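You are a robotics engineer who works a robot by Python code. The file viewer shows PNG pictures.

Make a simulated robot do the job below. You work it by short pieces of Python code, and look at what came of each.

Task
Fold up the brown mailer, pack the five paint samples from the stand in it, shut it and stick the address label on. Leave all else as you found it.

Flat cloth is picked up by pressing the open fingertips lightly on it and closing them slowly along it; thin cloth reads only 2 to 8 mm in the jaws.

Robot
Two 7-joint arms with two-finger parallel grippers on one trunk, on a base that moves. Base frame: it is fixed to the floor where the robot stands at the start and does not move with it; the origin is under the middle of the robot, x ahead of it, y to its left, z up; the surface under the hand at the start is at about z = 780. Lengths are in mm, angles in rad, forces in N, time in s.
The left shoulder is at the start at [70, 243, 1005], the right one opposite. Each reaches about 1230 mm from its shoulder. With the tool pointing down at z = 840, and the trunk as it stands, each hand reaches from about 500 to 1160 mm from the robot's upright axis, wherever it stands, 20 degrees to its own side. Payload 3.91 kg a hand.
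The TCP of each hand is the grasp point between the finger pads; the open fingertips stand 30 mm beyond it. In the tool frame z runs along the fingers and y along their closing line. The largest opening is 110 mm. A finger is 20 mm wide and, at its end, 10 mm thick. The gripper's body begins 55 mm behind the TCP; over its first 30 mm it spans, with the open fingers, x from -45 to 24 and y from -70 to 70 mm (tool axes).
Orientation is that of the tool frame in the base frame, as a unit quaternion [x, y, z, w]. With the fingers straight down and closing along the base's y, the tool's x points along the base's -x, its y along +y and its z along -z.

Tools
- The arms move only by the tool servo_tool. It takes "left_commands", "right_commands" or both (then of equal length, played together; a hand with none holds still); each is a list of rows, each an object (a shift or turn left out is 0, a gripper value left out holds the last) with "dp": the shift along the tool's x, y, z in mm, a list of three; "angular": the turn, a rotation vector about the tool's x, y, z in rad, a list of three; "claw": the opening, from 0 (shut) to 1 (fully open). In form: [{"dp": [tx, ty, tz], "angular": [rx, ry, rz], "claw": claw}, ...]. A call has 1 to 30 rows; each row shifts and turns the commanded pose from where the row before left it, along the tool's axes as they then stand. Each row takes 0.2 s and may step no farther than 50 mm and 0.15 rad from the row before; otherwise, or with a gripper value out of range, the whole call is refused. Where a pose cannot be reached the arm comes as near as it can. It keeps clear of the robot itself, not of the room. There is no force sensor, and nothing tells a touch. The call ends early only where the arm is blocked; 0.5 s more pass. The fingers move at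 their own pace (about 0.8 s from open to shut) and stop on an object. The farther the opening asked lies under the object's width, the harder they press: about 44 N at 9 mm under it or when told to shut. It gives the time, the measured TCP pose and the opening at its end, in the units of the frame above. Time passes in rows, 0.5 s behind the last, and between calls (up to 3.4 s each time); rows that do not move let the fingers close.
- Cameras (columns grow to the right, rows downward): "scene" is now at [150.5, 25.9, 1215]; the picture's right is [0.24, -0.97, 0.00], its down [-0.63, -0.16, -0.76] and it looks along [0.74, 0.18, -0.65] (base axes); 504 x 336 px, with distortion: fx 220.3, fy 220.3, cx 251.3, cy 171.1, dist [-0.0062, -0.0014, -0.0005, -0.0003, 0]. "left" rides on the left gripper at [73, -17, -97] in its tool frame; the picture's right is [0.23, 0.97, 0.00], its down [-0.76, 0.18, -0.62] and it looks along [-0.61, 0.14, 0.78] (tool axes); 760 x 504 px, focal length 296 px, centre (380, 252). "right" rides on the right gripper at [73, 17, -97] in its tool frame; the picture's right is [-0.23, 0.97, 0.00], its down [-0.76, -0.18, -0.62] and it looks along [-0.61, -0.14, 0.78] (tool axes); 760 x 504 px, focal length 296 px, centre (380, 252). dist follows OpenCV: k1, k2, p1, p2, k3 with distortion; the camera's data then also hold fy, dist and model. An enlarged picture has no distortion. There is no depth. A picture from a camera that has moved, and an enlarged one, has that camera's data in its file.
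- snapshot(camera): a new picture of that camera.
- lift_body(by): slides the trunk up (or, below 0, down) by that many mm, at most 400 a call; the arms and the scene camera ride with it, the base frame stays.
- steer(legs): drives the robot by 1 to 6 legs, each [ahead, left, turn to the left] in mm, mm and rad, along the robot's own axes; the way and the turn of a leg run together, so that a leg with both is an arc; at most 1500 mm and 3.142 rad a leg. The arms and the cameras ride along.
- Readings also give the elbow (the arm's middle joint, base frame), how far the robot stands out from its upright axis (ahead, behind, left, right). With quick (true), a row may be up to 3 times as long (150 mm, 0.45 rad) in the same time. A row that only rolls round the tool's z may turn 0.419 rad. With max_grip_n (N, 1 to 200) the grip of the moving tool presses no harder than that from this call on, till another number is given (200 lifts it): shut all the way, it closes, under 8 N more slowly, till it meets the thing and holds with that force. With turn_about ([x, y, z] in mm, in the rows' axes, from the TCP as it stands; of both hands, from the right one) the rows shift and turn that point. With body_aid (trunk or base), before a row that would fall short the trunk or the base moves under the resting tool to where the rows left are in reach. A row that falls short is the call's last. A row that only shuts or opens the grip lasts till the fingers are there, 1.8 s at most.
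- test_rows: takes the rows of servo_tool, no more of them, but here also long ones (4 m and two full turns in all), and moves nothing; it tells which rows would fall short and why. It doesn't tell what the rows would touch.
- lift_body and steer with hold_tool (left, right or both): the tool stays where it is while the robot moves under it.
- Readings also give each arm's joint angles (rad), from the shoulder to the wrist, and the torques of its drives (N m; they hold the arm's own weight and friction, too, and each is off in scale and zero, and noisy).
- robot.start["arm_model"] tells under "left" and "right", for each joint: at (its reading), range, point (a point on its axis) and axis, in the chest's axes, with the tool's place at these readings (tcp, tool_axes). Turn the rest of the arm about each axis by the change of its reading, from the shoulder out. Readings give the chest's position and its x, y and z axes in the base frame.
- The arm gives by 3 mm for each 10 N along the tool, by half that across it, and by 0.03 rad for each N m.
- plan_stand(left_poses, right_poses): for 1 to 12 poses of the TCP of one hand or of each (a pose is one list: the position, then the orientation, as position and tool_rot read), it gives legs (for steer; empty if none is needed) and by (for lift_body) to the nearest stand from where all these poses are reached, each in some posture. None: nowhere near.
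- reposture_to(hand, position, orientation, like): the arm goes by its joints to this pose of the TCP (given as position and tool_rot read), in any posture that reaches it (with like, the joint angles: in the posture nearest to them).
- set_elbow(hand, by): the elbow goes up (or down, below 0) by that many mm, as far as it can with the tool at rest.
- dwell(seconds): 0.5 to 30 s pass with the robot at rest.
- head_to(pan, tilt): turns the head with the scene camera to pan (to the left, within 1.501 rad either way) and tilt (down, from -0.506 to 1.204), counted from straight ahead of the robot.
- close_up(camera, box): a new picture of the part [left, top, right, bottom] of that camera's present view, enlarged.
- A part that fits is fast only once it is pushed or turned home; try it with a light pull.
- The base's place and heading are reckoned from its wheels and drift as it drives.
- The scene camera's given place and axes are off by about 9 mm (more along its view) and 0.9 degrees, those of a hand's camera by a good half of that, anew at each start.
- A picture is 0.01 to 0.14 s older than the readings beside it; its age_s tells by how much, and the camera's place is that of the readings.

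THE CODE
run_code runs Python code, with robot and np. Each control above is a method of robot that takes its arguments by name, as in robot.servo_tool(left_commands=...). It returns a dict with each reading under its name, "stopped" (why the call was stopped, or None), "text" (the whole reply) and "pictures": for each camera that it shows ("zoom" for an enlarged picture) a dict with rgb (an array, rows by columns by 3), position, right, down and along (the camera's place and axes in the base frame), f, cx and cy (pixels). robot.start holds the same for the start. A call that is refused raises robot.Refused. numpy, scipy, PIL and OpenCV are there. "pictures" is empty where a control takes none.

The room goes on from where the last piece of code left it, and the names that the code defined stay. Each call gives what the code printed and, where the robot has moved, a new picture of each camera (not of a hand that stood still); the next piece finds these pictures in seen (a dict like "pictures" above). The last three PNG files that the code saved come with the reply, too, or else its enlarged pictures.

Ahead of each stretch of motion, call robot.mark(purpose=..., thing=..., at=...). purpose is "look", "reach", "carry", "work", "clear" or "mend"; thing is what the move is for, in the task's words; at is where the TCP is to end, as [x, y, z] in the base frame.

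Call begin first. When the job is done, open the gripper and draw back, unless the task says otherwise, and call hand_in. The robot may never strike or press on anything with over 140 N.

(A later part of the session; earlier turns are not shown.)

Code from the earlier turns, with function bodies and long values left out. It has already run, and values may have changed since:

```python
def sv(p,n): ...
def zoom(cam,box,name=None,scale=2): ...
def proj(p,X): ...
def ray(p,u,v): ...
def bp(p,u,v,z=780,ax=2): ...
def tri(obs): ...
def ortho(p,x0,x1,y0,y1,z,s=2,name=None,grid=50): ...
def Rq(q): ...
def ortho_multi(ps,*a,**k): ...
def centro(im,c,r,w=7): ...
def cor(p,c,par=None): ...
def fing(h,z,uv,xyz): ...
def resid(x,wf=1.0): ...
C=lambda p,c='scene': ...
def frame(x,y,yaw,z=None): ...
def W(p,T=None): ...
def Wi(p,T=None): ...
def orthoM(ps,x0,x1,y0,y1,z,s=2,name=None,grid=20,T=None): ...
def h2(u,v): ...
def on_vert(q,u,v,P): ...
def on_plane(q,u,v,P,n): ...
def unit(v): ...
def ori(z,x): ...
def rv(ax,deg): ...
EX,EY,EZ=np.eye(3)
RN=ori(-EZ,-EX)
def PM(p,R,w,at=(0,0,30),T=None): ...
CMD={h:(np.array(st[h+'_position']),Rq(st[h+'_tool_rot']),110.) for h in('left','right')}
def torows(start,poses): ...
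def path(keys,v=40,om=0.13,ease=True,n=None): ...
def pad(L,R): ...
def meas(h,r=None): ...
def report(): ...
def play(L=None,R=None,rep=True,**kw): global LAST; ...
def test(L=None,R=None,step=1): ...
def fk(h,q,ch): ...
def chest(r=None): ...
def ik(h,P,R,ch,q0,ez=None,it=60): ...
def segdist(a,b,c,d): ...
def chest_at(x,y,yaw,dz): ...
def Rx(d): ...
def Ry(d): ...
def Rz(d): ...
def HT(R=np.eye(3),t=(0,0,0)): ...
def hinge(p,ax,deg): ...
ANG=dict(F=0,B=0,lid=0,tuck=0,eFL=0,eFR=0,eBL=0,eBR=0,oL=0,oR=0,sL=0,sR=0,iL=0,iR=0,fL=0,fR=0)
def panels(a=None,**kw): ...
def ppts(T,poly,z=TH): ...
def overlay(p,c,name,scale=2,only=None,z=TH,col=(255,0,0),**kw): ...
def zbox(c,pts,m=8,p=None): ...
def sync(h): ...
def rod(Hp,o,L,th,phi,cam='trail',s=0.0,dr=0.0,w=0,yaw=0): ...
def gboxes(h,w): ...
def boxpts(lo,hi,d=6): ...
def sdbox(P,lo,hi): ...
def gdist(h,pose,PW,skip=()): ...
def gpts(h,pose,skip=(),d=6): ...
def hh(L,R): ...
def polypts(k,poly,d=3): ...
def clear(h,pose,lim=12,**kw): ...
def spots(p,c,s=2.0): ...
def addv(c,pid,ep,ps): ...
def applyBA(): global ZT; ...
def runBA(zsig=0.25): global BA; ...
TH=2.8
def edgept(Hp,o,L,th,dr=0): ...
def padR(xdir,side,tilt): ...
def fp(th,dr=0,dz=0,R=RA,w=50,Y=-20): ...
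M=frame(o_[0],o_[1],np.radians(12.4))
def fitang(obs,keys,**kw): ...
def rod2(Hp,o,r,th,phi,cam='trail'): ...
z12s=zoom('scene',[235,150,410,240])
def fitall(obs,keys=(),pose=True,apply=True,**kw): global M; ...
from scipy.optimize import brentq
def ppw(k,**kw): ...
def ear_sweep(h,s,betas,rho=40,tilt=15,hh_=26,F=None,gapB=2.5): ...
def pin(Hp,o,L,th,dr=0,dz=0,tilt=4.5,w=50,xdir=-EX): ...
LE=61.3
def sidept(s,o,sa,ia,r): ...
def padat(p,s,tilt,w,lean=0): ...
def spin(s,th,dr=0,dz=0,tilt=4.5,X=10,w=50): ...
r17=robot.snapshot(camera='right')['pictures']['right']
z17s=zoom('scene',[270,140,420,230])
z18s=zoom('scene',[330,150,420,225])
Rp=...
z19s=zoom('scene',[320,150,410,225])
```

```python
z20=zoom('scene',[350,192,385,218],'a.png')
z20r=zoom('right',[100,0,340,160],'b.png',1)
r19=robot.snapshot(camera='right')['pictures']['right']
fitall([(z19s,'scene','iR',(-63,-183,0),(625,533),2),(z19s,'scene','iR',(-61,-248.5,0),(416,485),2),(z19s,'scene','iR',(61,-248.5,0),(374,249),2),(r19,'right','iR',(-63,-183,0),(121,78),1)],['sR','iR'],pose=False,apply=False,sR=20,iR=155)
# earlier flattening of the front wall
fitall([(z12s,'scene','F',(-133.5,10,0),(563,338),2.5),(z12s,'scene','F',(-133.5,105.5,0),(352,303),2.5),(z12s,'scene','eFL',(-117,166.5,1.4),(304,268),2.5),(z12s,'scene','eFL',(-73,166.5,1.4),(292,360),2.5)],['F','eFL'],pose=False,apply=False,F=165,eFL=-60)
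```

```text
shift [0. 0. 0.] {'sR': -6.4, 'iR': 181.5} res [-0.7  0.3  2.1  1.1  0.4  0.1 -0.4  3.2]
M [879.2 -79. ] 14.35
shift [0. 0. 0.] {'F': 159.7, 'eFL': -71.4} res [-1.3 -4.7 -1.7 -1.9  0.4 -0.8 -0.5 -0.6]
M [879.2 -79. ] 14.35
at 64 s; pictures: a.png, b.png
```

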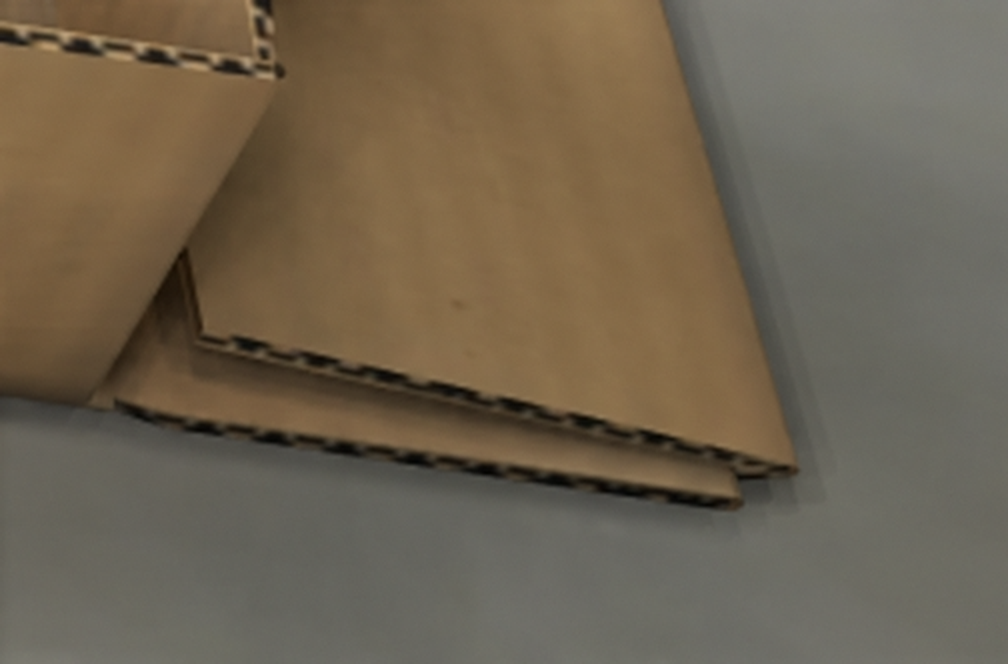

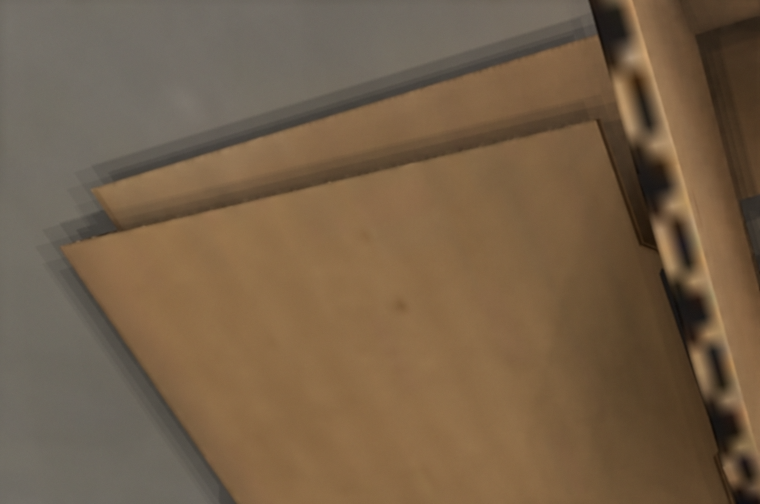

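```python
qs=C(z20); qr=cor(z20r,'right')
for n,s_,r_ in [('inner hinge corner',(798,466),(62,246)),('outer corner',(742,497),(92,189)),('inner tip corner',(202,332),(598,120))]:
    X,res=tri([(qs,*h2(*s_)),(qr,*r_)]); print(n,Wi(X).round(1),np.round(res,1))
z21=zoom('scene',[369,203,381,212],'a.png')
z21r=zoom('right',[112,55,162,95],'b.png',1)
```

```text
inner hinge corner [ -65.3 -181.6    4.5] [1.4 1.4]
outer corner [ -69.5 -175.3    2.7] [1.4 1.4]
inner tip corner [ -62.7 -114.8   10.6] [1.4 1.4]
at 64 s; pictures: a.png, b.png
```

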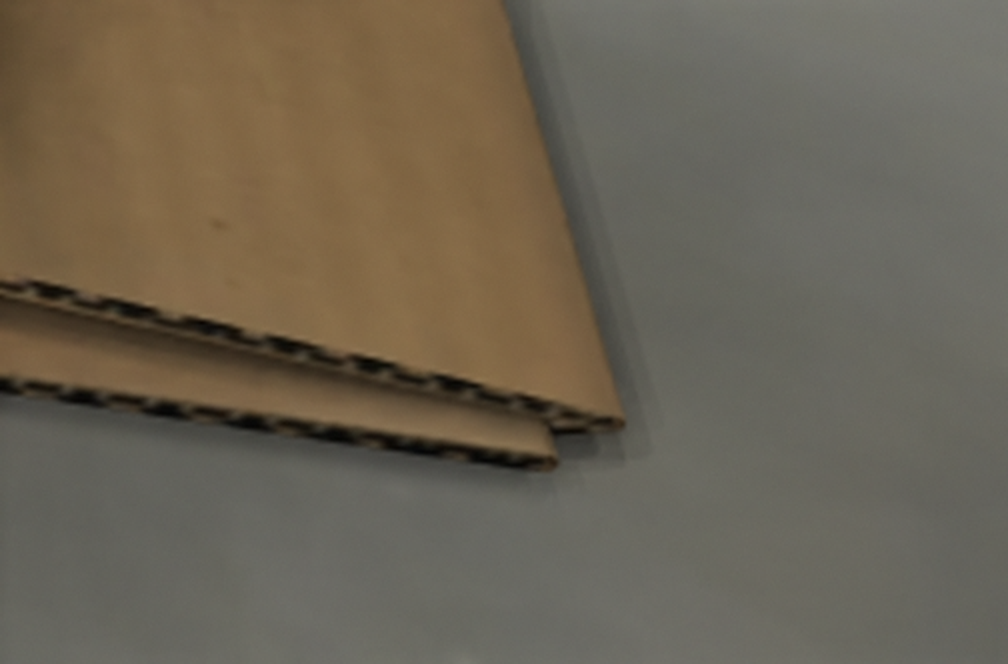

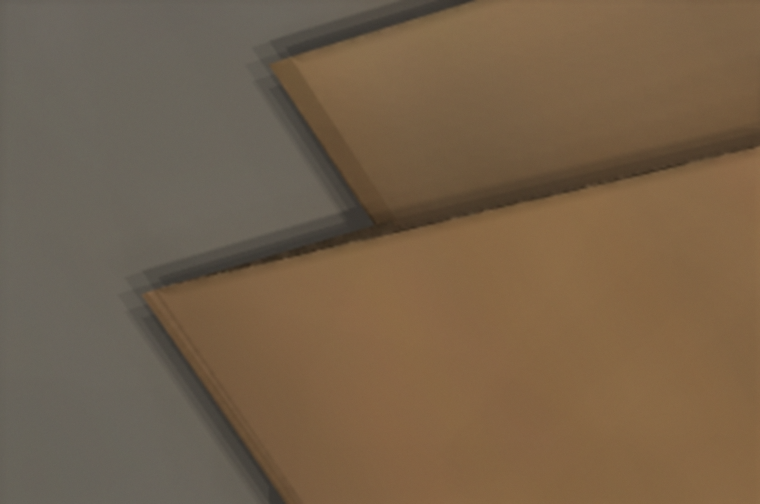

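```python
def ear_sweep(h,s,betas,rho=40,tilt=15,hh_=26,F=None,gapB=2.5,cam=-1):
    F=ANG['F'] if F is None else F; TF=panels(F=F)['F'][0]; key='eF'+('L' if s>0 else 'R'); out=[]
    t=np.radians(tilt); Rl=ori(-np.array([-np.cos(t),s*np.sin(t),0]),(0,cam*s,0)); sg=np.sign(Rl[2,1]); fa='+' if sg>0 else '-'
    for b,gap in betas:
        B=np.radians(b); a=np.array([0,s*np.cos(B),np.sin(B)]); n=np.array([0,s*np.sin(B),-np.cos(B)]); E=ppw(key,F=F,**{key:b})
        def mk(d):
            c=np.array([-66.5-hh_,s*105.5,TH/2])+rho*a+d*n
            w=max(c[2]-5+gapB,6) if b>=100 else 60
            return PM(TF[:3,:3]@c+TF[:3,3],TF[:3,:3]@Rl,w,at=(0,sg*(w/2+5),30))
        f=lambda d:min(sdbox((E-mk(d)[0])@mk(d)[1],*gboxes(h,mk(d)[2])[k]).min() for k in('f'+fa,'g'+fa))-gap
        out.append(mk(brentq(f,1,45,xtol=0.05)))
    return out
def show(L,R,lim=6,**kw):
    Lq,Rq_,n=pad(L or [CMD['left']],R or [CMD['right']])
    for a,b in zip(Lq,Rq_):
        s=''
        for h,p,on in(('left',a,L),('right',b,R)):
            if on: s+=f"{h[0]} {Wi(p[0]+30*p[1][:,2]).round(0)} w{p[2]:.0f} {clear(h,p,lim=lim,**kw)}  "
        print(s,'hh',hh(a,b))
ANG['sR']=5; ANG['iR']=78
def rin(th,r,tilt,w=50,X=10): return padat(sidept(-1,0,10,th-10,r)+EX*X,-1,tilt,w)
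rel=[rin(165,60,8),rin(142,60,12),rin(118,61,12),rin(95,64,10)]
holdR=PM((30,-48,TH-5.5),RN,76)
Rp=rel+path([rel[-1],padat((14,-182,88),-1,6,54),PM((24,-100,90),RN,66),PM((30,-50,60),RN,76),PM((30,-48,8),RN,76)],v=35)+[holdR]
swL=ear_sweep('left',1,[(-35,8)]+[(b,0) for b in(-24,-4,14,32,50,68,86,104,120,135,148,159,166)],cam=1)
Lp=[CMD['left']]*3+path([CMD['left'],PM((26,52,60),RN,74),PM((-20,75,92),rv(EZ,-15)@RN,70),PM((-110,115,88),rv(EZ,-55)@rv(EY,-5)@RN,62),(swL[0][0]+EZ*25-M[:3,0]*10,swL[0][1],60.),swL[0]],v=40)
show(Lp,Rp); test(Lp+swL[1:],Rp);
```

```text
l [31. 49. -3.] w76 {'base': (-4.8, 'f+'), 'table': -3.2}  r [  10. -100.   23.] w50 {}   hh (51.5, 'body')
l [31. 49. -3.] w76 {'base': (-4.8, 'f+'), 'table': -3.2}  r [  10. -112.   46.] w50 {}   hh (70.4, 'body')
l [31. 49. -3.] w76 {'base': (-4.8, 'f+'), 'table': -3.2}  r [  10. -131.   62.] w50 {}   hh (91.6, 'rail')
l [30. 50. 25.] w75 {}  r [  10. -154.   71.] w50 {'iR': (1.0, 'f-')}   hh (109.0, 'body')
l [26. 52. 60.] w74 {}  r [  14. -155.   91.] w54 {}   hh (106.9, 'body')
l [ 8. 61. 81.] w72 {}  r [  18. -133.   91.] w60 {}   hh (86.6, 'body')
l [-19.  74.  92.] w70 {}  r [ 24. -98.  90.] w66 {}   hh (57.4, 'body')
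l [-38.  84.  92.] w69 {}  r [ 28. -65.  77.] w72 {}   hh (35.1, 'wr')
l [-56.  93.  91.] w67 {}  r [ 30. -50.  55.] w76 {}   hh (34.5, 'wr')
l [-73. 101.  91.] w66 {}  r [ 30. -48.  25.] w76 {}   hh (59.2, 'wr')
l [-88. 108.  90.] w64 {}  r [ 30. -48.   8.] w76 {'base': (5.2, 'f+')}   hh (76.1, 'fl')
l [-103.  113.   89.] w63 {}  r [ 30. -48.  -3.] w76 {'base': (-4.5, 'f-'), 'table': -2.7}   hh (93.3, 'fl')
l [-116.  116.   87.] w62 {}  r [ 30. -48.  -3.] w76 {'base': (-4.5, 'f-'), 'table': -2.7}   hh (108.4, 'fl')
l [-129.  119.   83.] w61 {}  r [ 30. -48.  -3.] w76 {'base': (-4.5, 'f-'), 'table': -2.7}   hh (121.8, 'fl')
l [-141.  121.   75.] w61 {}  r [ 30. -48.  -3.] w76 {'base': (-4.5, 'f-'), 'table': -2.7}   hh (130.1, 'fl')
l [-152.  122.   65.] w61 {}  r [ 30. -48.  -3.] w76 {'base': (-4.5, 'f-'), 'table': -2.7}   hh (133.9, 'fl')
l [-159.  123.   51.] w60 {}  r [ 30. -48.  -3.] w76 {'base': (-4.5, 'f-'), 'table': -2.7}   hh (137.7, 'fl')
l [-159.  122.   32.] w60 {}  r [ 30. -48.  -3.] w76 {'base': (-4.5, 'f-'), 'table': -2.7}   hh (139.3, 'fl')
l [-150.  122.   14.] w60 {'table': 4.6}  r [ 30. -48.  -3.] w76 {'base': (-4.5, 'f-'), 'table': -2.7}   hh (135.5, 'fl')
n 32 step 2 every row is in reach
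at 64 s; pictures: scene
```

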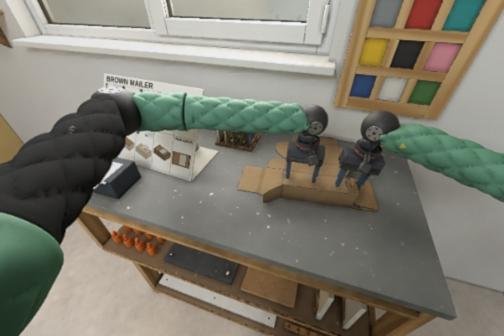

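```python
robot.mark(purpose='reach',thing='left front ear of the brown mailer',at=Lp[-1][0].round().tolist())
r=play(Lp,Rp)
z22s=zoom('scene',[240,140,400,240]); overlay(z22s,'scene','a.png',2.5)
r22=robot.snapshot(camera='right')['pictures']['right']; overlay(r22,'right','b.png',1.6)
```

```text
left tipM [-150.6  123.5   13.9] err(M) [-0.1  1.2  0.2] rot [-0.1  0.1  0. ] w 60.1 elbow [ 490.  520. 1055.] q [ 1.46  0.83 -1.68  2.34  1.21 -1.23  0.02]
right tipM [ 32.7 -45.9   2. ] err(M) [2.7 2.1 4.7] rot [ 0.   0.  -0.2] w 75.6 elbow [ 769. -596.  991.] q [ 1.31  0.64 -1.41  1.81 -1.78  1.62 -2.04]
at 68 s; pictures: scene, right, left, a.png, b.png
```

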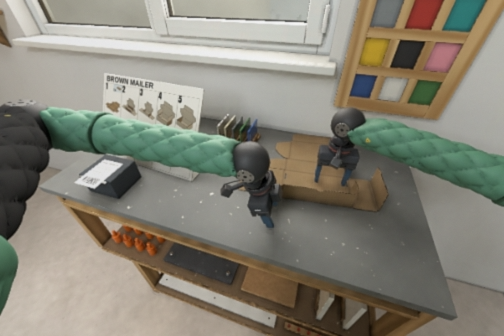

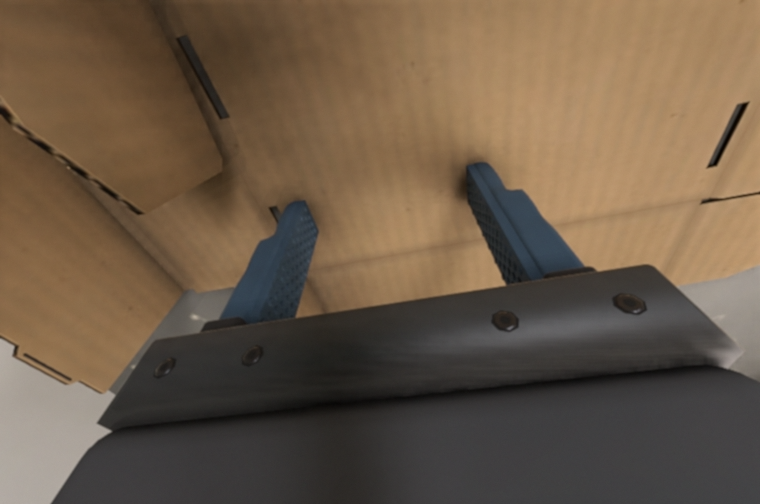

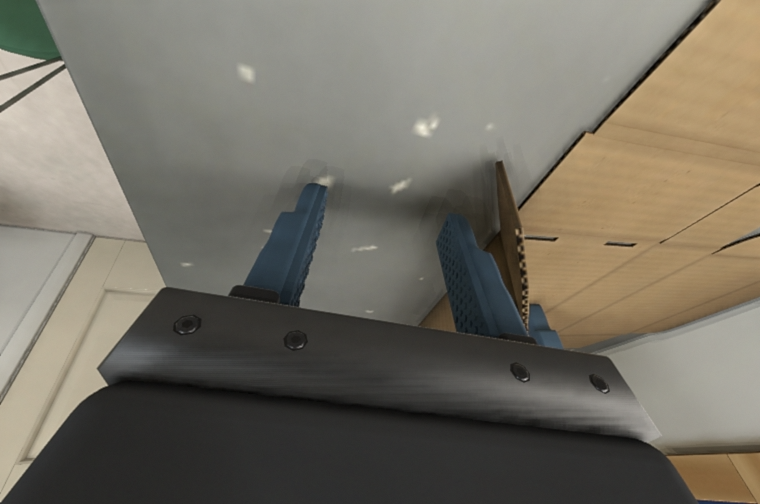

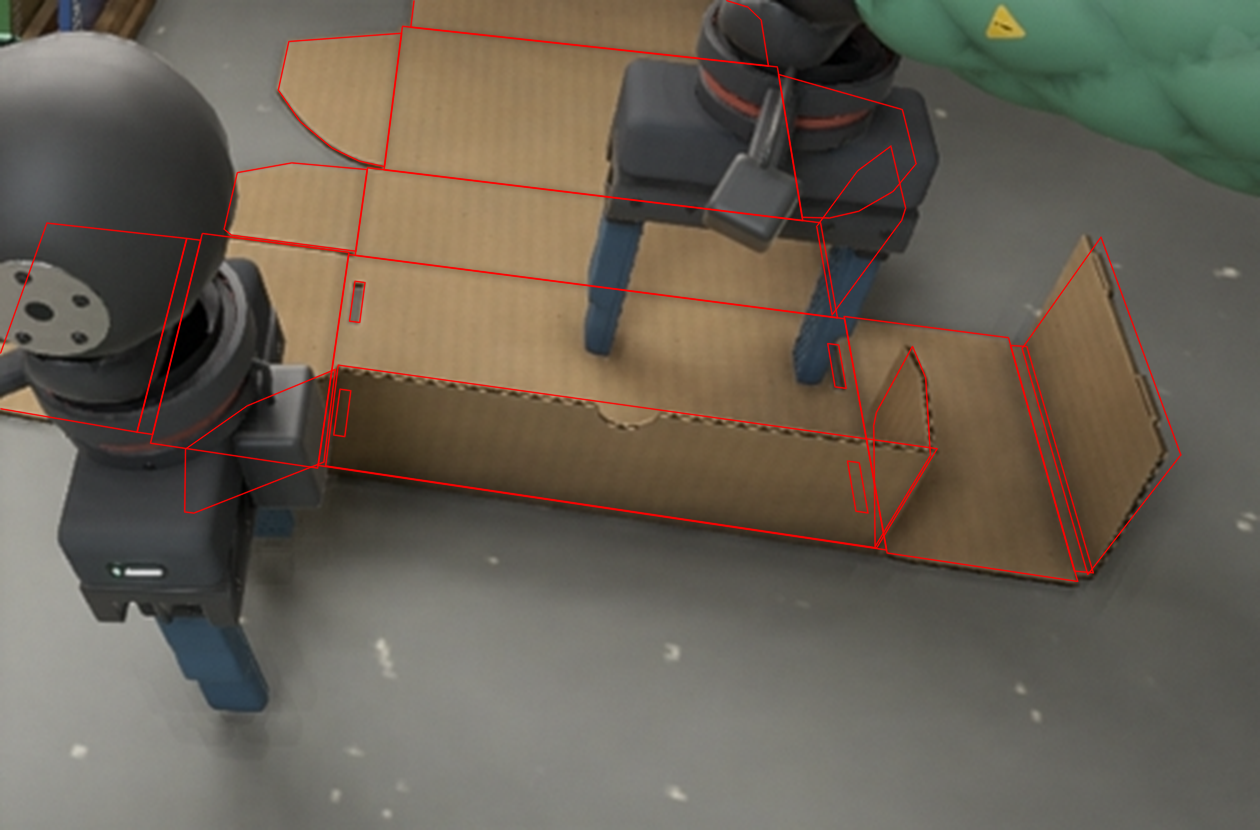

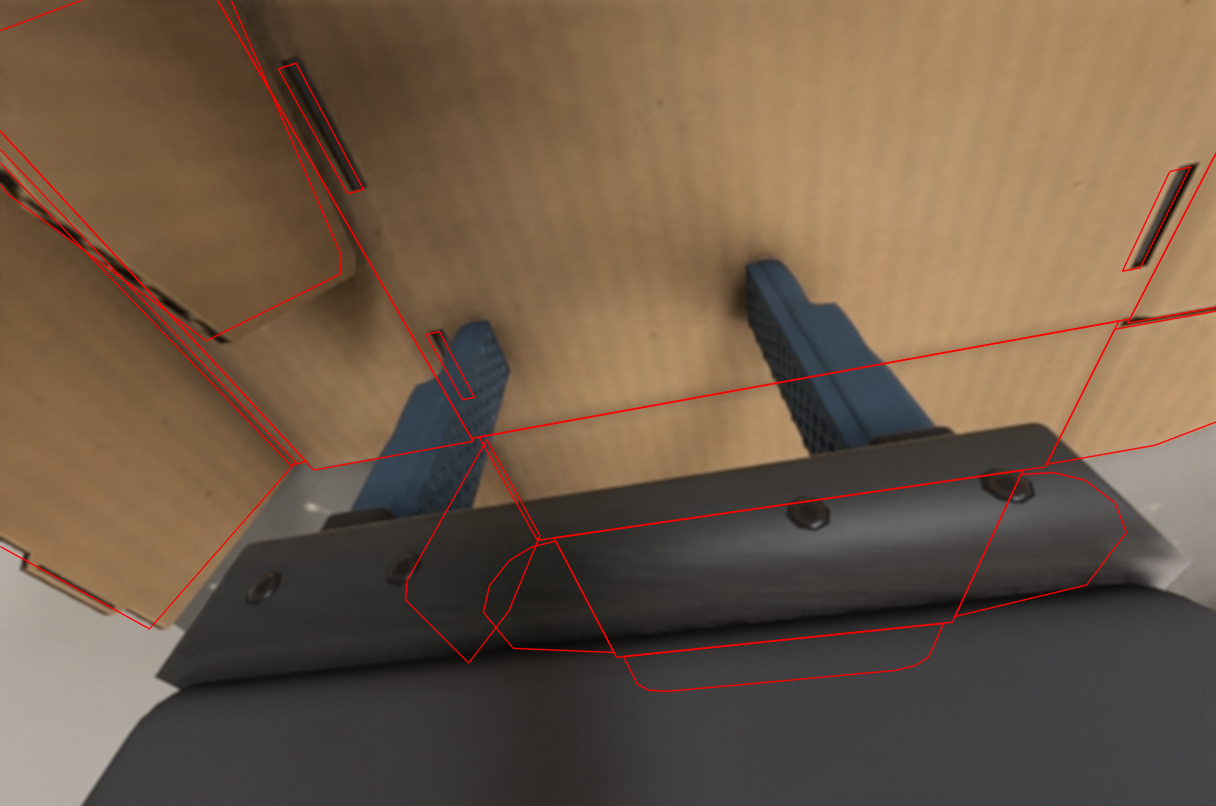

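```python
ANG['iR']=85
holdR=(CMD['right'][0]-EZ*2,CMD['right'][1],76.); 
robot.mark(purpose='work',thing='left front ear of the brown mailer',at=swL[-1][0].round().tolist())
play(None,[holdR],rep=False)
r=play(swL[1:]+[swL[-1]]*4,None,max_grip_n=12)
```

```text
left tipM [-67.3  68.7  28.7] err(M) [-0.8  0.1  1. ] rot [-0.1  0.2  0. ] w 24.0 elbow [ 546.  477. 1064.] q [ 1.47  0.7  -1.63  2.13  1.28 -1.23 -0.07]
right tipM [ 32.8 -45.8   2. ] err(M) [2.7 2.2 6.7] rot [-0.  -0.1 -0.3] w 75.6 elbow [ 768. -597.  996.] q [ 1.31  0.64 -1.42  1.81 -1.79  1.61 -2.04]
at 72 s; pictures: scene, left
```

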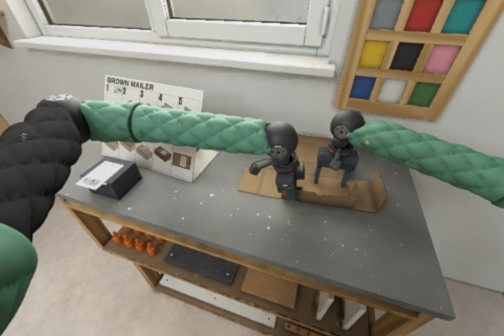

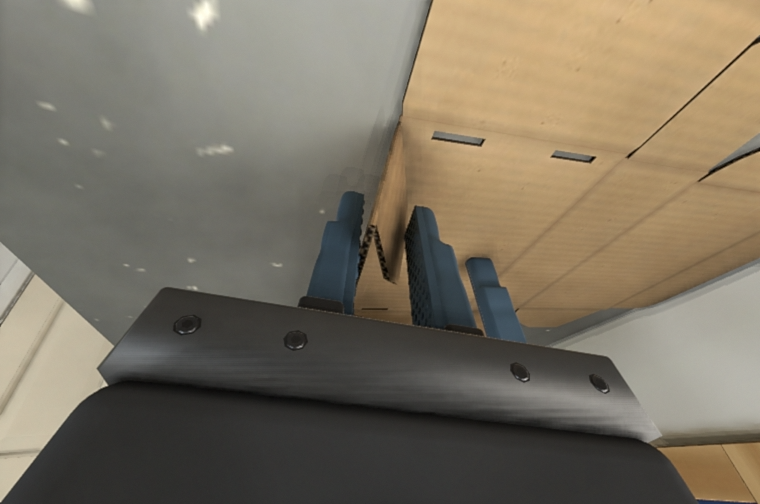

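```python
rel=ear_sweep('left',1,[(150,0),(128,0)],gapB=4,cam=1)+ear_sweep('left',1,[(106,0)],gapB=5,hh_=40,cam=1)+ear_sweep('left',1,[(92,2)],hh_=62,cam=1)
rel[-1]=(rel[-1][0]+M[:3,0]*5,rel[-1][1],50.)
HE=(100,105.2); ANG['eFL']=86
mid=PM((10,135,92),rv(EZ,-50)@rv(EX,-8)@RN,50)
Lp=rel+path([rel[-1],mid,pin(HE,EY,LE,25,dr=16),pin(HE,EY,LE,0,dr=5,dz=1)],v=35)
arc=[pin(HE,EY,LE,t,dr=-2,tilt=ti) for t,ti in((45,4.5),(90,4.5),(125,15))]+[pin(HE,EY,LE,158,dr=-10,tilt=20)]
print([hh(p,CMD['right'])[0] for p in Lp+arc],[clear('left',p,lim=4) for p in Lp[4:]]); rt=test(Lp+arc,None)
if 'every row' in rt['text']:
    robot.mark(purpose='reach',thing='left back ear of the brown mailer',at=Lp[-1][0].round().tolist())
    r=play(Lp,None,max_grip_n=200)
    l23=robot.snapshot(camera='left')['pictures']['left']
    orthoM([cor(l23,'left')],20,170,60,200,TH,5,name='b.png',grid=10)
    z23s=zoom('scene',[240,140,400,240]); overlay(z23s,'scene','a.png',2.5)
```

```text
[64.3, 76.2, 90.1, 103.5, 102.5, 102.3, 97.4, 88.1, 81.1, 78.7, 78.9, 82.2, 86.9, 91.1, 94.3, 101.0, 98.7, 95.9, 93.5, 70.6, 32.5, 17.6, 18.8] [{}, {}, {}, {}, {}, {}, {}, {}, {}, {}, {}, {}, {}, {}, {'eBL': (2.2, 'f-'), 'table': 0.2}]
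n 23 step 1 every row is in reach
left tipM [ 99.7 146.8   3.1] err(M) [-0.3  0.3  0.1] rot [-0.1  0.1 -0.1] w 50.3 elbow [ 571.  453. 1077.] q [ 1.52  0.63 -1.67  1.67  1.54 -1.36  1.09]
right tipM [ 32.8 -45.8   1.9] err(M) [2.8 2.2 6.6] rot [ 0.   0.  -0.3] w 76.0 elbow [ 769. -596.  995.] q [ 1.31  0.64 -1.42  1.81 -1.78  1.61 -2.04]
at 77 s; pictures: scene, left, b.png, a.png
```

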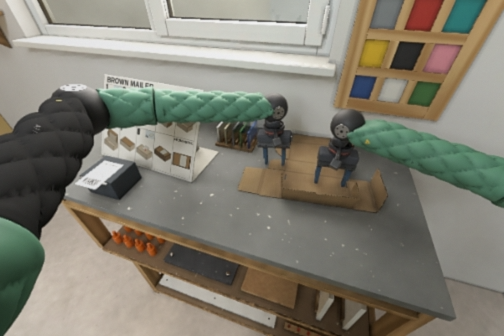

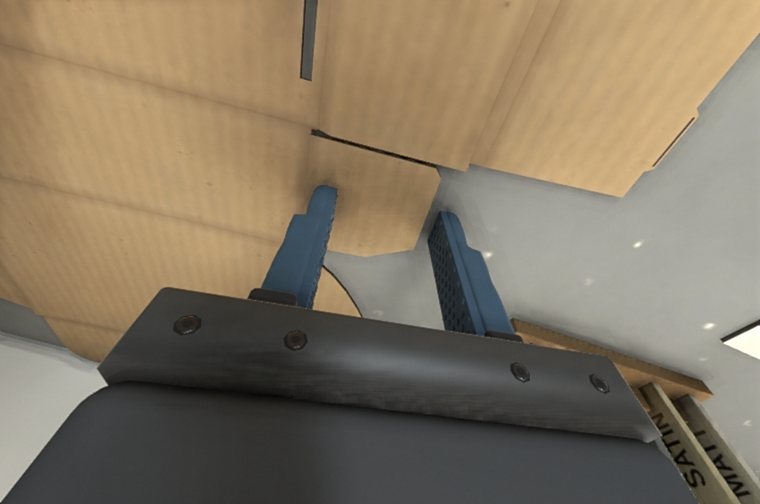

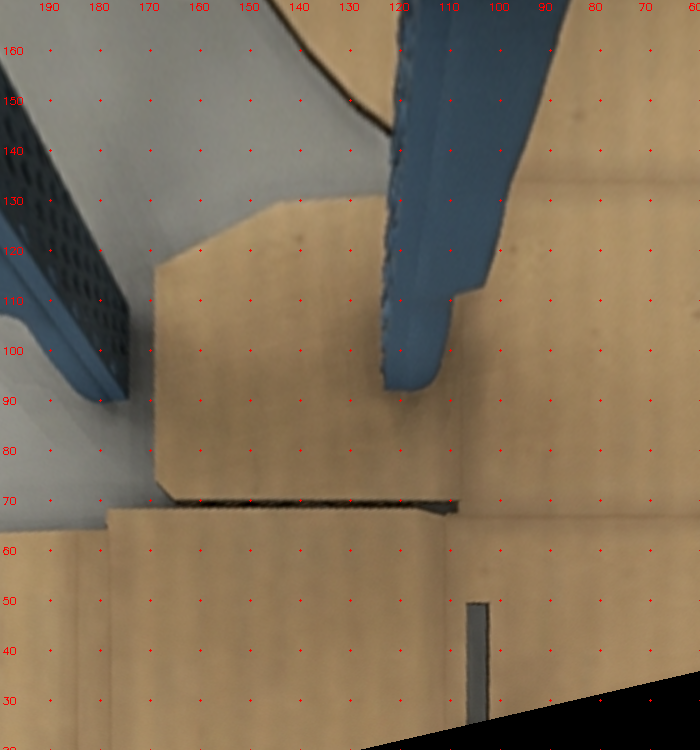

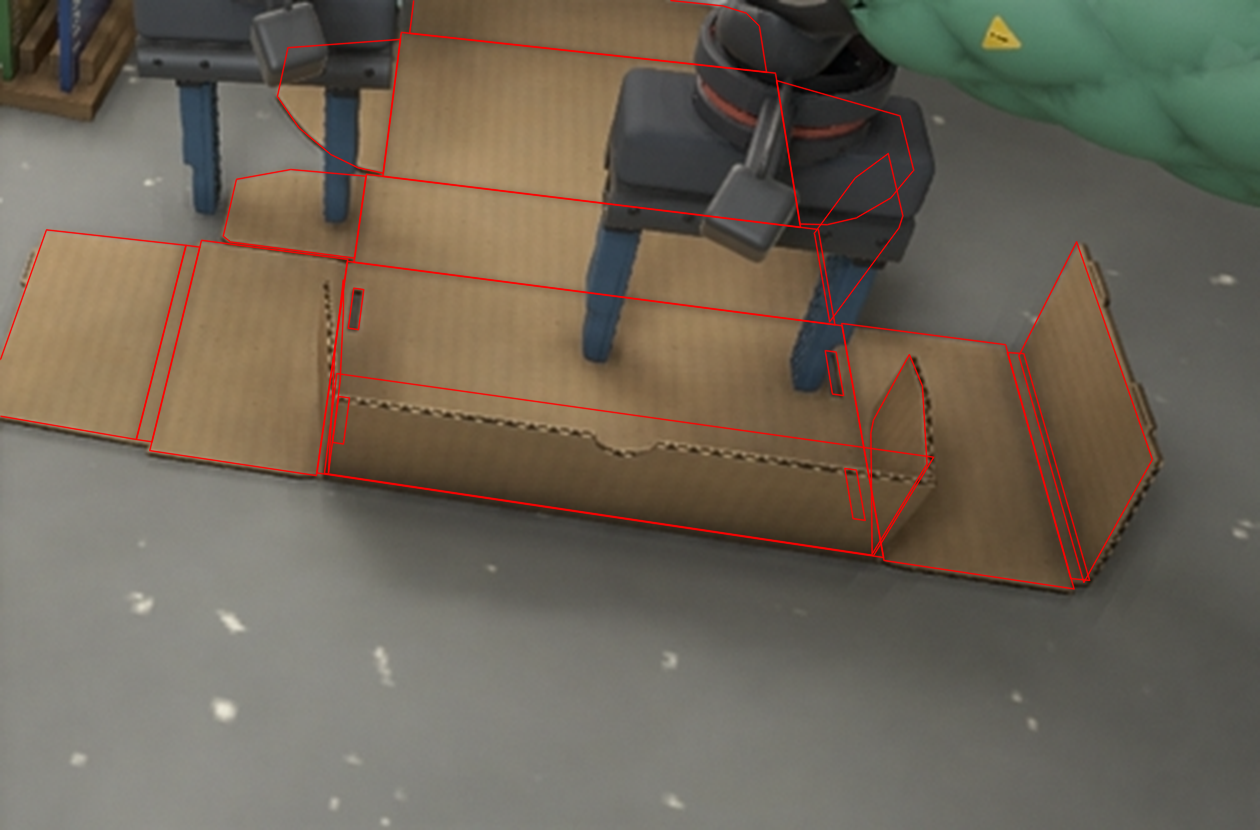

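```python
ANG['F']=72
Lp=[pin(HE,EY,LE,0,dr=1,dz=-0.6),pin(HE,EY,LE,0,dr=-3.4,dz=-0.6),pin(HE,EY,LE,0,dr=-3.4,dz=-0.6)]+[pin(HE,EY,LE,t,dr=-3.2) for t in(6,15,26,38,50)]
robot.mark(purpose='work',thing='left back ear of the brown mailer',at=pin(HE,EY,LE,158,dr=-10,tilt=20)[0].round().tolist())
r=play(Lp,None)
```

```text
left tipM [ 98.5 118.9  47.6] err(M) [-1.4  0.2  0.6] rot [ 0.   0.1 -0.2] w 50.3 elbow [ 590.  434. 1100.] q [ 1.56  0.59 -1.65  1.67  1.58 -1.41  1.13]
right tipM [ 33.1 -46.    1.9] err(M) [3.  2.1 6.6] rot [-0.  -0.1 -0.3] w 76.0 elbow [ 768. -598.  994.] q [ 1.31  0.64 -1.42  1.81 -1.79  1.61 -2.04]
at 78 s; pictures: scene, left
```

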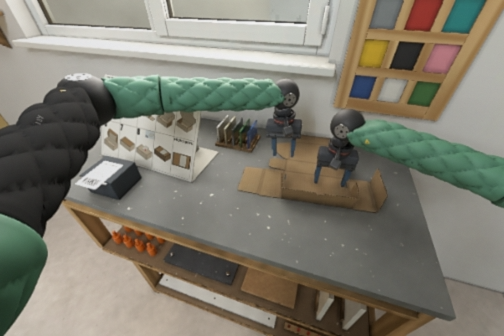

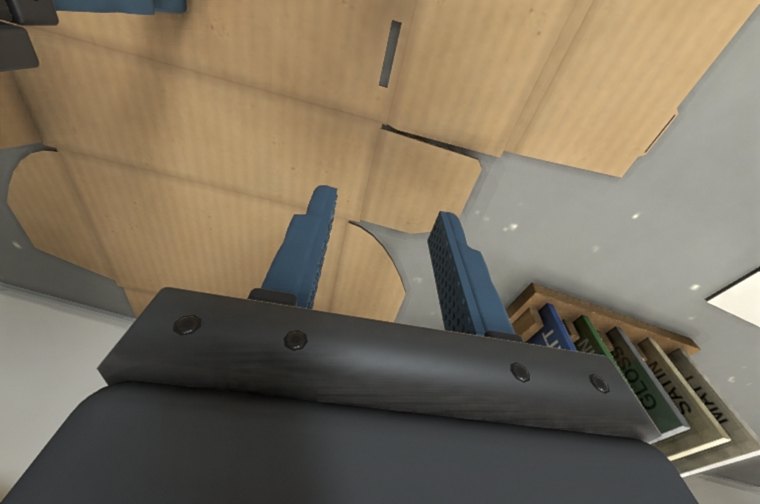

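```python
l24=seen['left']; z24=zoom('left',[300,60,560,260]); z24s=zoom('scene',[245,150,305,190])
overlay(z24,'left','a.png',1.6); overlay(z24s,'scene','b.png',2)
orthoM([cor(l24,'left')],20,170,60,200,TH,5,name='c.png',grid=10);
```

```text
at 78 s; pictures: a.png, b.png, c.png
```

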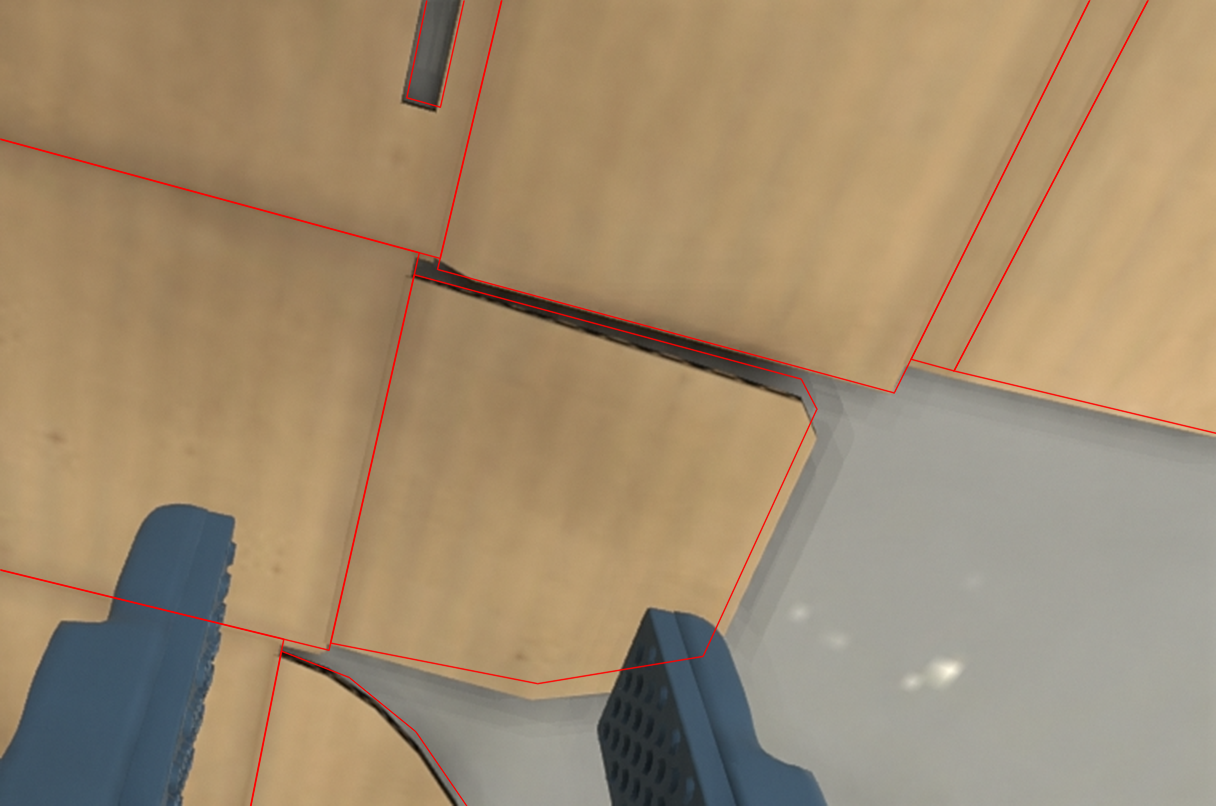

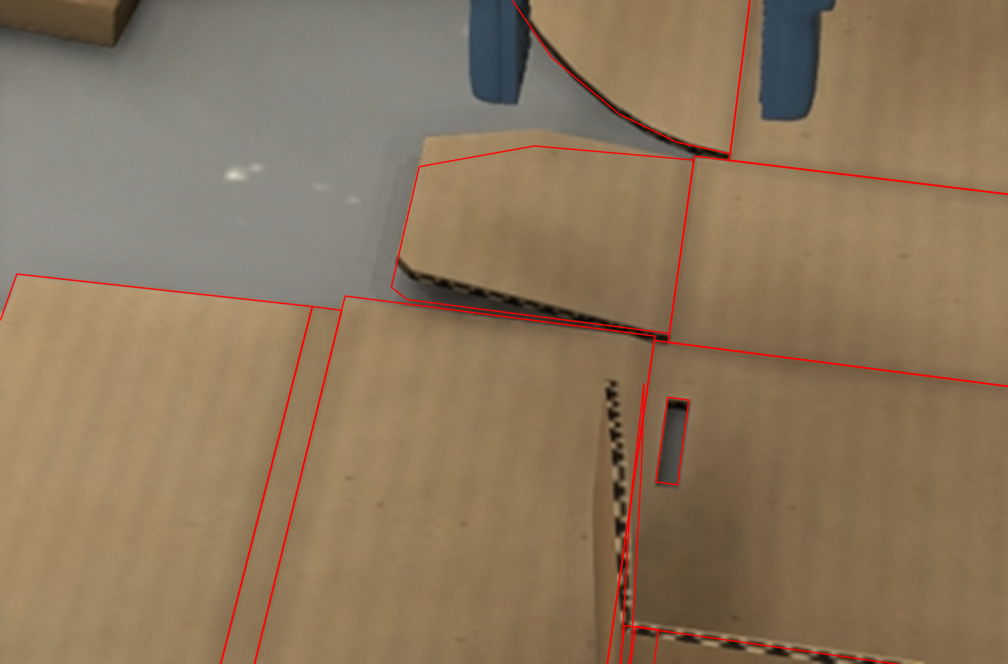

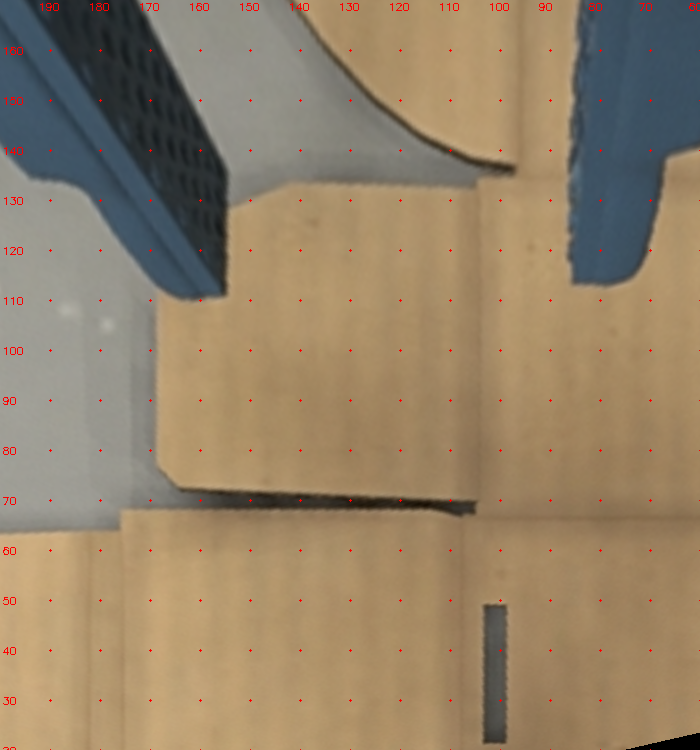

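```python
fitall([(z24s,'scene','eBL',(117,166.5,TH),(426,136),2),(z24s,'scene','eBL',(73,166.5,TH),(399,256),2)],['eBL'],pose=False,eBL=7)
def padpush(Hp,o,L,th,phi,s,dr=0,w=50,xdir=-EX):
    "outer pad behind a raised panel: edge on the pad s above its tip, later the tip on the panel's face"
    o=np.array(o,float); f=np.radians(phi); wv=np.sin(f)*o+np.cos(f)*EZ
    R0=ori(-EZ,xdir); side=np.sign(R0[:,1]@o)
    c=edgept(Hp,o,L,th,dr)-s*wv if th+phi<90 else edgept(Hp,o,L-s,th)
    return PM(c,R0@Rx(side*phi),w,at=(0,side*w/2,30))
ent=path([CMD['left'],padpush(HE,EY,LE,25,6,0,dr=9),padpush(HE,EY,LE,7.5,6,6,dr=4)],v=25)
sw=[padpush(HE,EY,LE,t,f,s,dr=d) for t,f,s,d in((7.5,6,6.3,-2),(14,9,6.5,-2.4),(24,14,7,-2.4),(36,19,8,-2),(49,22,10,-1),(63,22,11,0),(78,22,11,0),(93,22,11,0),(108,21,11,0),(123,20,11,0),(137,20,11,0),(149,20,11,0),(157,20,11,0),(161,20,11,0))]
print([hh(p,CMD['right'])[0] for p in sw],[clear('left',p,lim=3) for p in ent])
robot.mark(purpose='mend',thing='left back ear of the brown mailer',at=sw[-1][0].round().tolist())
r=play(ent+sw+[sw[-1]]*3,None)
```

```text
shift [0. 0. 0.] {'eBL': 8.6} res [0.2 0.  0.  0.1]
M [879.2 -79. ] 14.35
[87.9, 90.8, 95.5, 98.3, 89.7, 77.6, 65.7, 55.2, 45.4, 33.7, 27.3, 22.1, 19.2, 18.7] [{}, {}, {}, {'eBL': (2.8, 'f-'), 'table': 1.5}]
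left tipM [99.7 34.7 28.2] err(M) [-0.3 -0.   0.6] rot [ 0.2  0.1 -0. ] w 50.3 elbow [ 600.  419. 1055.] q [ 1.46  0.55 -1.57  1.64  1.61 -1.2   1.12]
right tipM [ 33.1 -46.    2. ] err(M) [3.  2.1 6.7] rot [-0.  -0.1 -0.3] w 76.0 elbow [ 768. -598.  994.] q [ 1.31  0.64 -1.42  1.81 -1.79  1.61 -2.04]
at 83 s; pictures: scene, left
```

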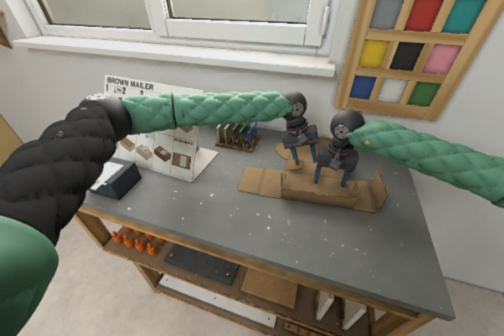

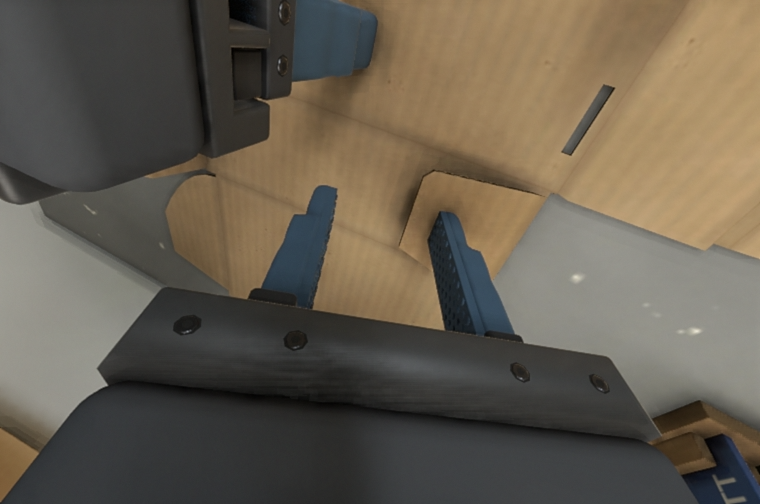

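```python
ANG['eBL']=78
RXO=ori(-EZ,EY)   # left hand, camera outboard, tool y = +X
def bw(th,s=30.5,gap=0,w=106,tilt=3,Y=110):
    t=np.radians(th); b=np.array([np.cos(t),0,np.sin(t)]); n=np.array([-np.sin(t),0,np.cos(t)])
    return PM(np.array([66.5,Y,TH/2])+(63.8+gap)*b+s*n,Ry(tilt)@RXO,w,at=(0,w/2,30))
rel=[padpush(HE,EY,LE,t,f,s) for t,f,s in((148,20,10),(128,20,8),(106,18,6),(88,16,2))]
k1=PM((96,112,82),Rz(-28)@Rx(-9)@RN,70); k2=PM((90,112,78),Rz(-65)@Rx(-2)@RN,100); k3=bw(0,s=66,gap=6)
Lp=rel+path([rel[-1],k1,k2,k3,bw(0,gap=5)],v=35,om=0.145)
P0,R0,w0=CMD['right']; piv=P0+R0@np.array([10,0,30-6.6])
def leanR(d):
    Rr=rv(M[:3,1],-d); return (piv+Rr@(P0+EZ*6.6-piv-EZ*0)-EZ*6.6*1.0+0*EZ,Rr@R0,w0)
piv=P0+EZ*6.6+R0@np.array([10,0,30.])
Rp=[CMD['right']]*6+[leanR(d) for d in(3,7,11,15)]
show(Lp,Rp,lim=4)
for t in(0,20,40,55,65,72): print(t,clear('left',bw(t),B=t,lim=6),clear('right',Rp[-1],B=t),hh(bw(t),Rp[-1]))
print(clear('right',Rp[-1],B=88,F=88,lim=20))
test(Lp+[bw(t) for t in(20,40,60,72)],Rp);
```

```text
l [100.  39.  38.] w50 {}  r [ 30. -48.  -5.] w76 {'base': (-4.5, 'f-'), 'table': -4.7}   hh (22.5, 'rail')
l [100.  50.  53.] w50 {}  r [ 30. -48.  -5.] w76 {'base': (-4.5, 'f-'), 'table': -4.7}   hh (28.6, 'rail')
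l [100.  68.  63.] w50 {}  r [ 30. -48.  -5.] w76 {'base': (-4.5, 'f-'), 'table': -4.7}   hh (39.8, 'rail')
l [100.  85.  68.] w50 {'eBL': (-2.4, 'f+')}  r [ 30. -48.  -5.] w76 {'base': (-4.5, 'f-'), 'table': -4.7}   hh (53.2, 'rail')
l [99. 91. 71.] w53 {'eBL': (1.8, 'f+')}  r [ 30. -48.  -5.] w76 {'base': (-4.5, 'f-'), 'table': -4.7}   hh (58.6, 'rail')
l [ 99. 100.  76.] w58 {}  r [ 30. -48.  -5.] w76 {'base': (-4.5, 'f-'), 'table': -4.7}   hh (63.3, 'g-')
l [ 98. 107.  80.] w64 {}  r [ 30. -48.  -4.] w76 {'base': (-4.5, 'f-'), 'table': -4.7}   hh (69.3, 'g-')
l [ 96. 112.  82.] w69 {}  r [ 30. -48.  -3.] w76 {'base': (-4.5, 'f-'), 'table': -4.7}   hh (72.7, 'g-')
l [ 95. 113.  82.] w75 {}  r [ 30. -48.  -3.] w76 {'base': (-4.5, 'f-'), 'table': -4.7}   hh (72.1, 'g-')
l [ 94. 113.  81.] w81 {}  r [ 30. -48.  -2.] w76 {'base': (-4.5, 'f-'), 'table': -4.7}   hh (71.1, 'g-')
l [ 92. 113.  80.] w87 {}  r [ 30. -48.  -2.] w76 {'base': (-4.5, 'f-'), 'table': -4.7}   hh (67.6, 'g-')
l [ 91. 112.  79.] w93 {}  r [ 30. -48.  -2.] w76 {'base': (-4.5, 'f-'), 'table': -4.7}   hh (64.4, 'rail')
l [ 90. 112.  78.] w100 {}  r [ 30. -48.  -2.] w76 {'base': (-4.5, 'f-'), 'table': -4.7}   hh (63.0, 'rail')
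l [ 88. 111.  77.] w102 {}  r [ 30. -48.  -2.] w76 {'base': (-4.5, 'f-'), 'table': -4.7}   hh (66.4, 'fl')
l [ 86. 110.  75.] w104 {}  r [ 30. -48.  -2.] w76 {'base': (-4.5, 'f-'), 'table': -4.7}   hh (63.6, 'wr')
l [ 84. 110.  72.] w105 {}  r [ 30. -48.  -2.] w76 {'base': (-4.5, 'f-'), 'table': -4.7}   hh (62.9, 'wr')
l [ 83. 110.  53.] w106 {}  r [ 30. -48.  -2.] w76 {'base': (-4.5, 'f-'), 'table': -4.7}   hh (61.6, 'wr')
l [ 82. 110.  35.] w106 {}  r [ 30. -48.  -2.] w76 {'base': (-4.5, 'f-'), 'table': -4.7}   hh (60.1, 'wr')
0 {'eBL': (0.1, 'f+')} {'base': (-4.5, 'f-'), 'eFR': (11.1, 'rail'), 'table': -4.7} (59.0, 'wr')
20 {'eBL': (0.2, 'f+')} {'base': (-4.5, 'f-'), 'eFR': (11.1, 'rail'), 'table': -4.7} (58.1, 'wr')
40 {'eFL': (5.0, 'f-'), 'eBL': (0.1, 'f+')} {'base': (-4.5, 'f-'), 'eFR': (11.1, 'rail'), 'table': -4.7} (58.0, 'wr')
55 {'eBL': (0.1, 'f+')} {'base': (-4.5, 'f-'), 'eFR': (11.1, 'rail'), 'table': -4.7} (58.0, 'wr')
65 {'eFL': (5.3, 'f-'), 'eBL': (0.1, 'f+')} {'base': (-4.5, 'f-'), 'eFR': (11.1, 'rail'), 'table': -4.7} (58.0, 'wr')
72 {'eFL': (4.1, 'f-'), 'eBL': (0.0, 'f+')} {'base': (-4.5, 'f-'), 'eFR': (11.1, 'rail'), 'table': -4.7} (58.0, 'wr')
{'base': (-4.5, 'f-'), 'eFR': (13.3, 'g-'), 'eBR': (11.3, 'g-'), 'oR': (12.5, 'f-'), 'table': -4.7}
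n 22 step 1 every row is in reach
at 83 s; pictures: scene
```

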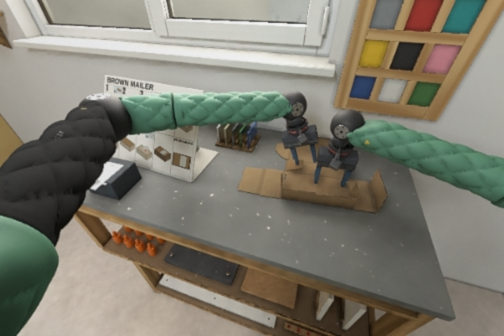

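```python
robot.mark(purpose='reach',thing='back wall of the brown mailer',at=Lp[-1][0].round().tolist())
r=play(Lp,Rp)
l25=robot.snapshot(camera='left')['pictures']['left']; overlay(l25,'left','b.png',1.6)
z25s=zoom('scene',[240,130,400,230]); overlay(z25s,'scene','a.png',2.5)
```

```text
left tipM [ 83.2 108.9  34.9] err(M) [ 0.9 -1.   0.3] rot [-0.2  0.  -0.1] w 106.0 elbow [ 603.  418. 1092.] q [ 1.54  0.55 -1.65  1.66  1.58 -1.5  -0.41]
right tipM [ 32.  -45.5   5.7] err(M) [2.3 2.5 7.8] rot [ 0.   0.1 -0.4] w 76.0 elbow [ 758. -624.  993.] q [ 1.3   0.69 -1.44  1.95 -2.03  1.51 -1.94]
at 87 s; pictures: scene, right, left, b.png, a.png
```

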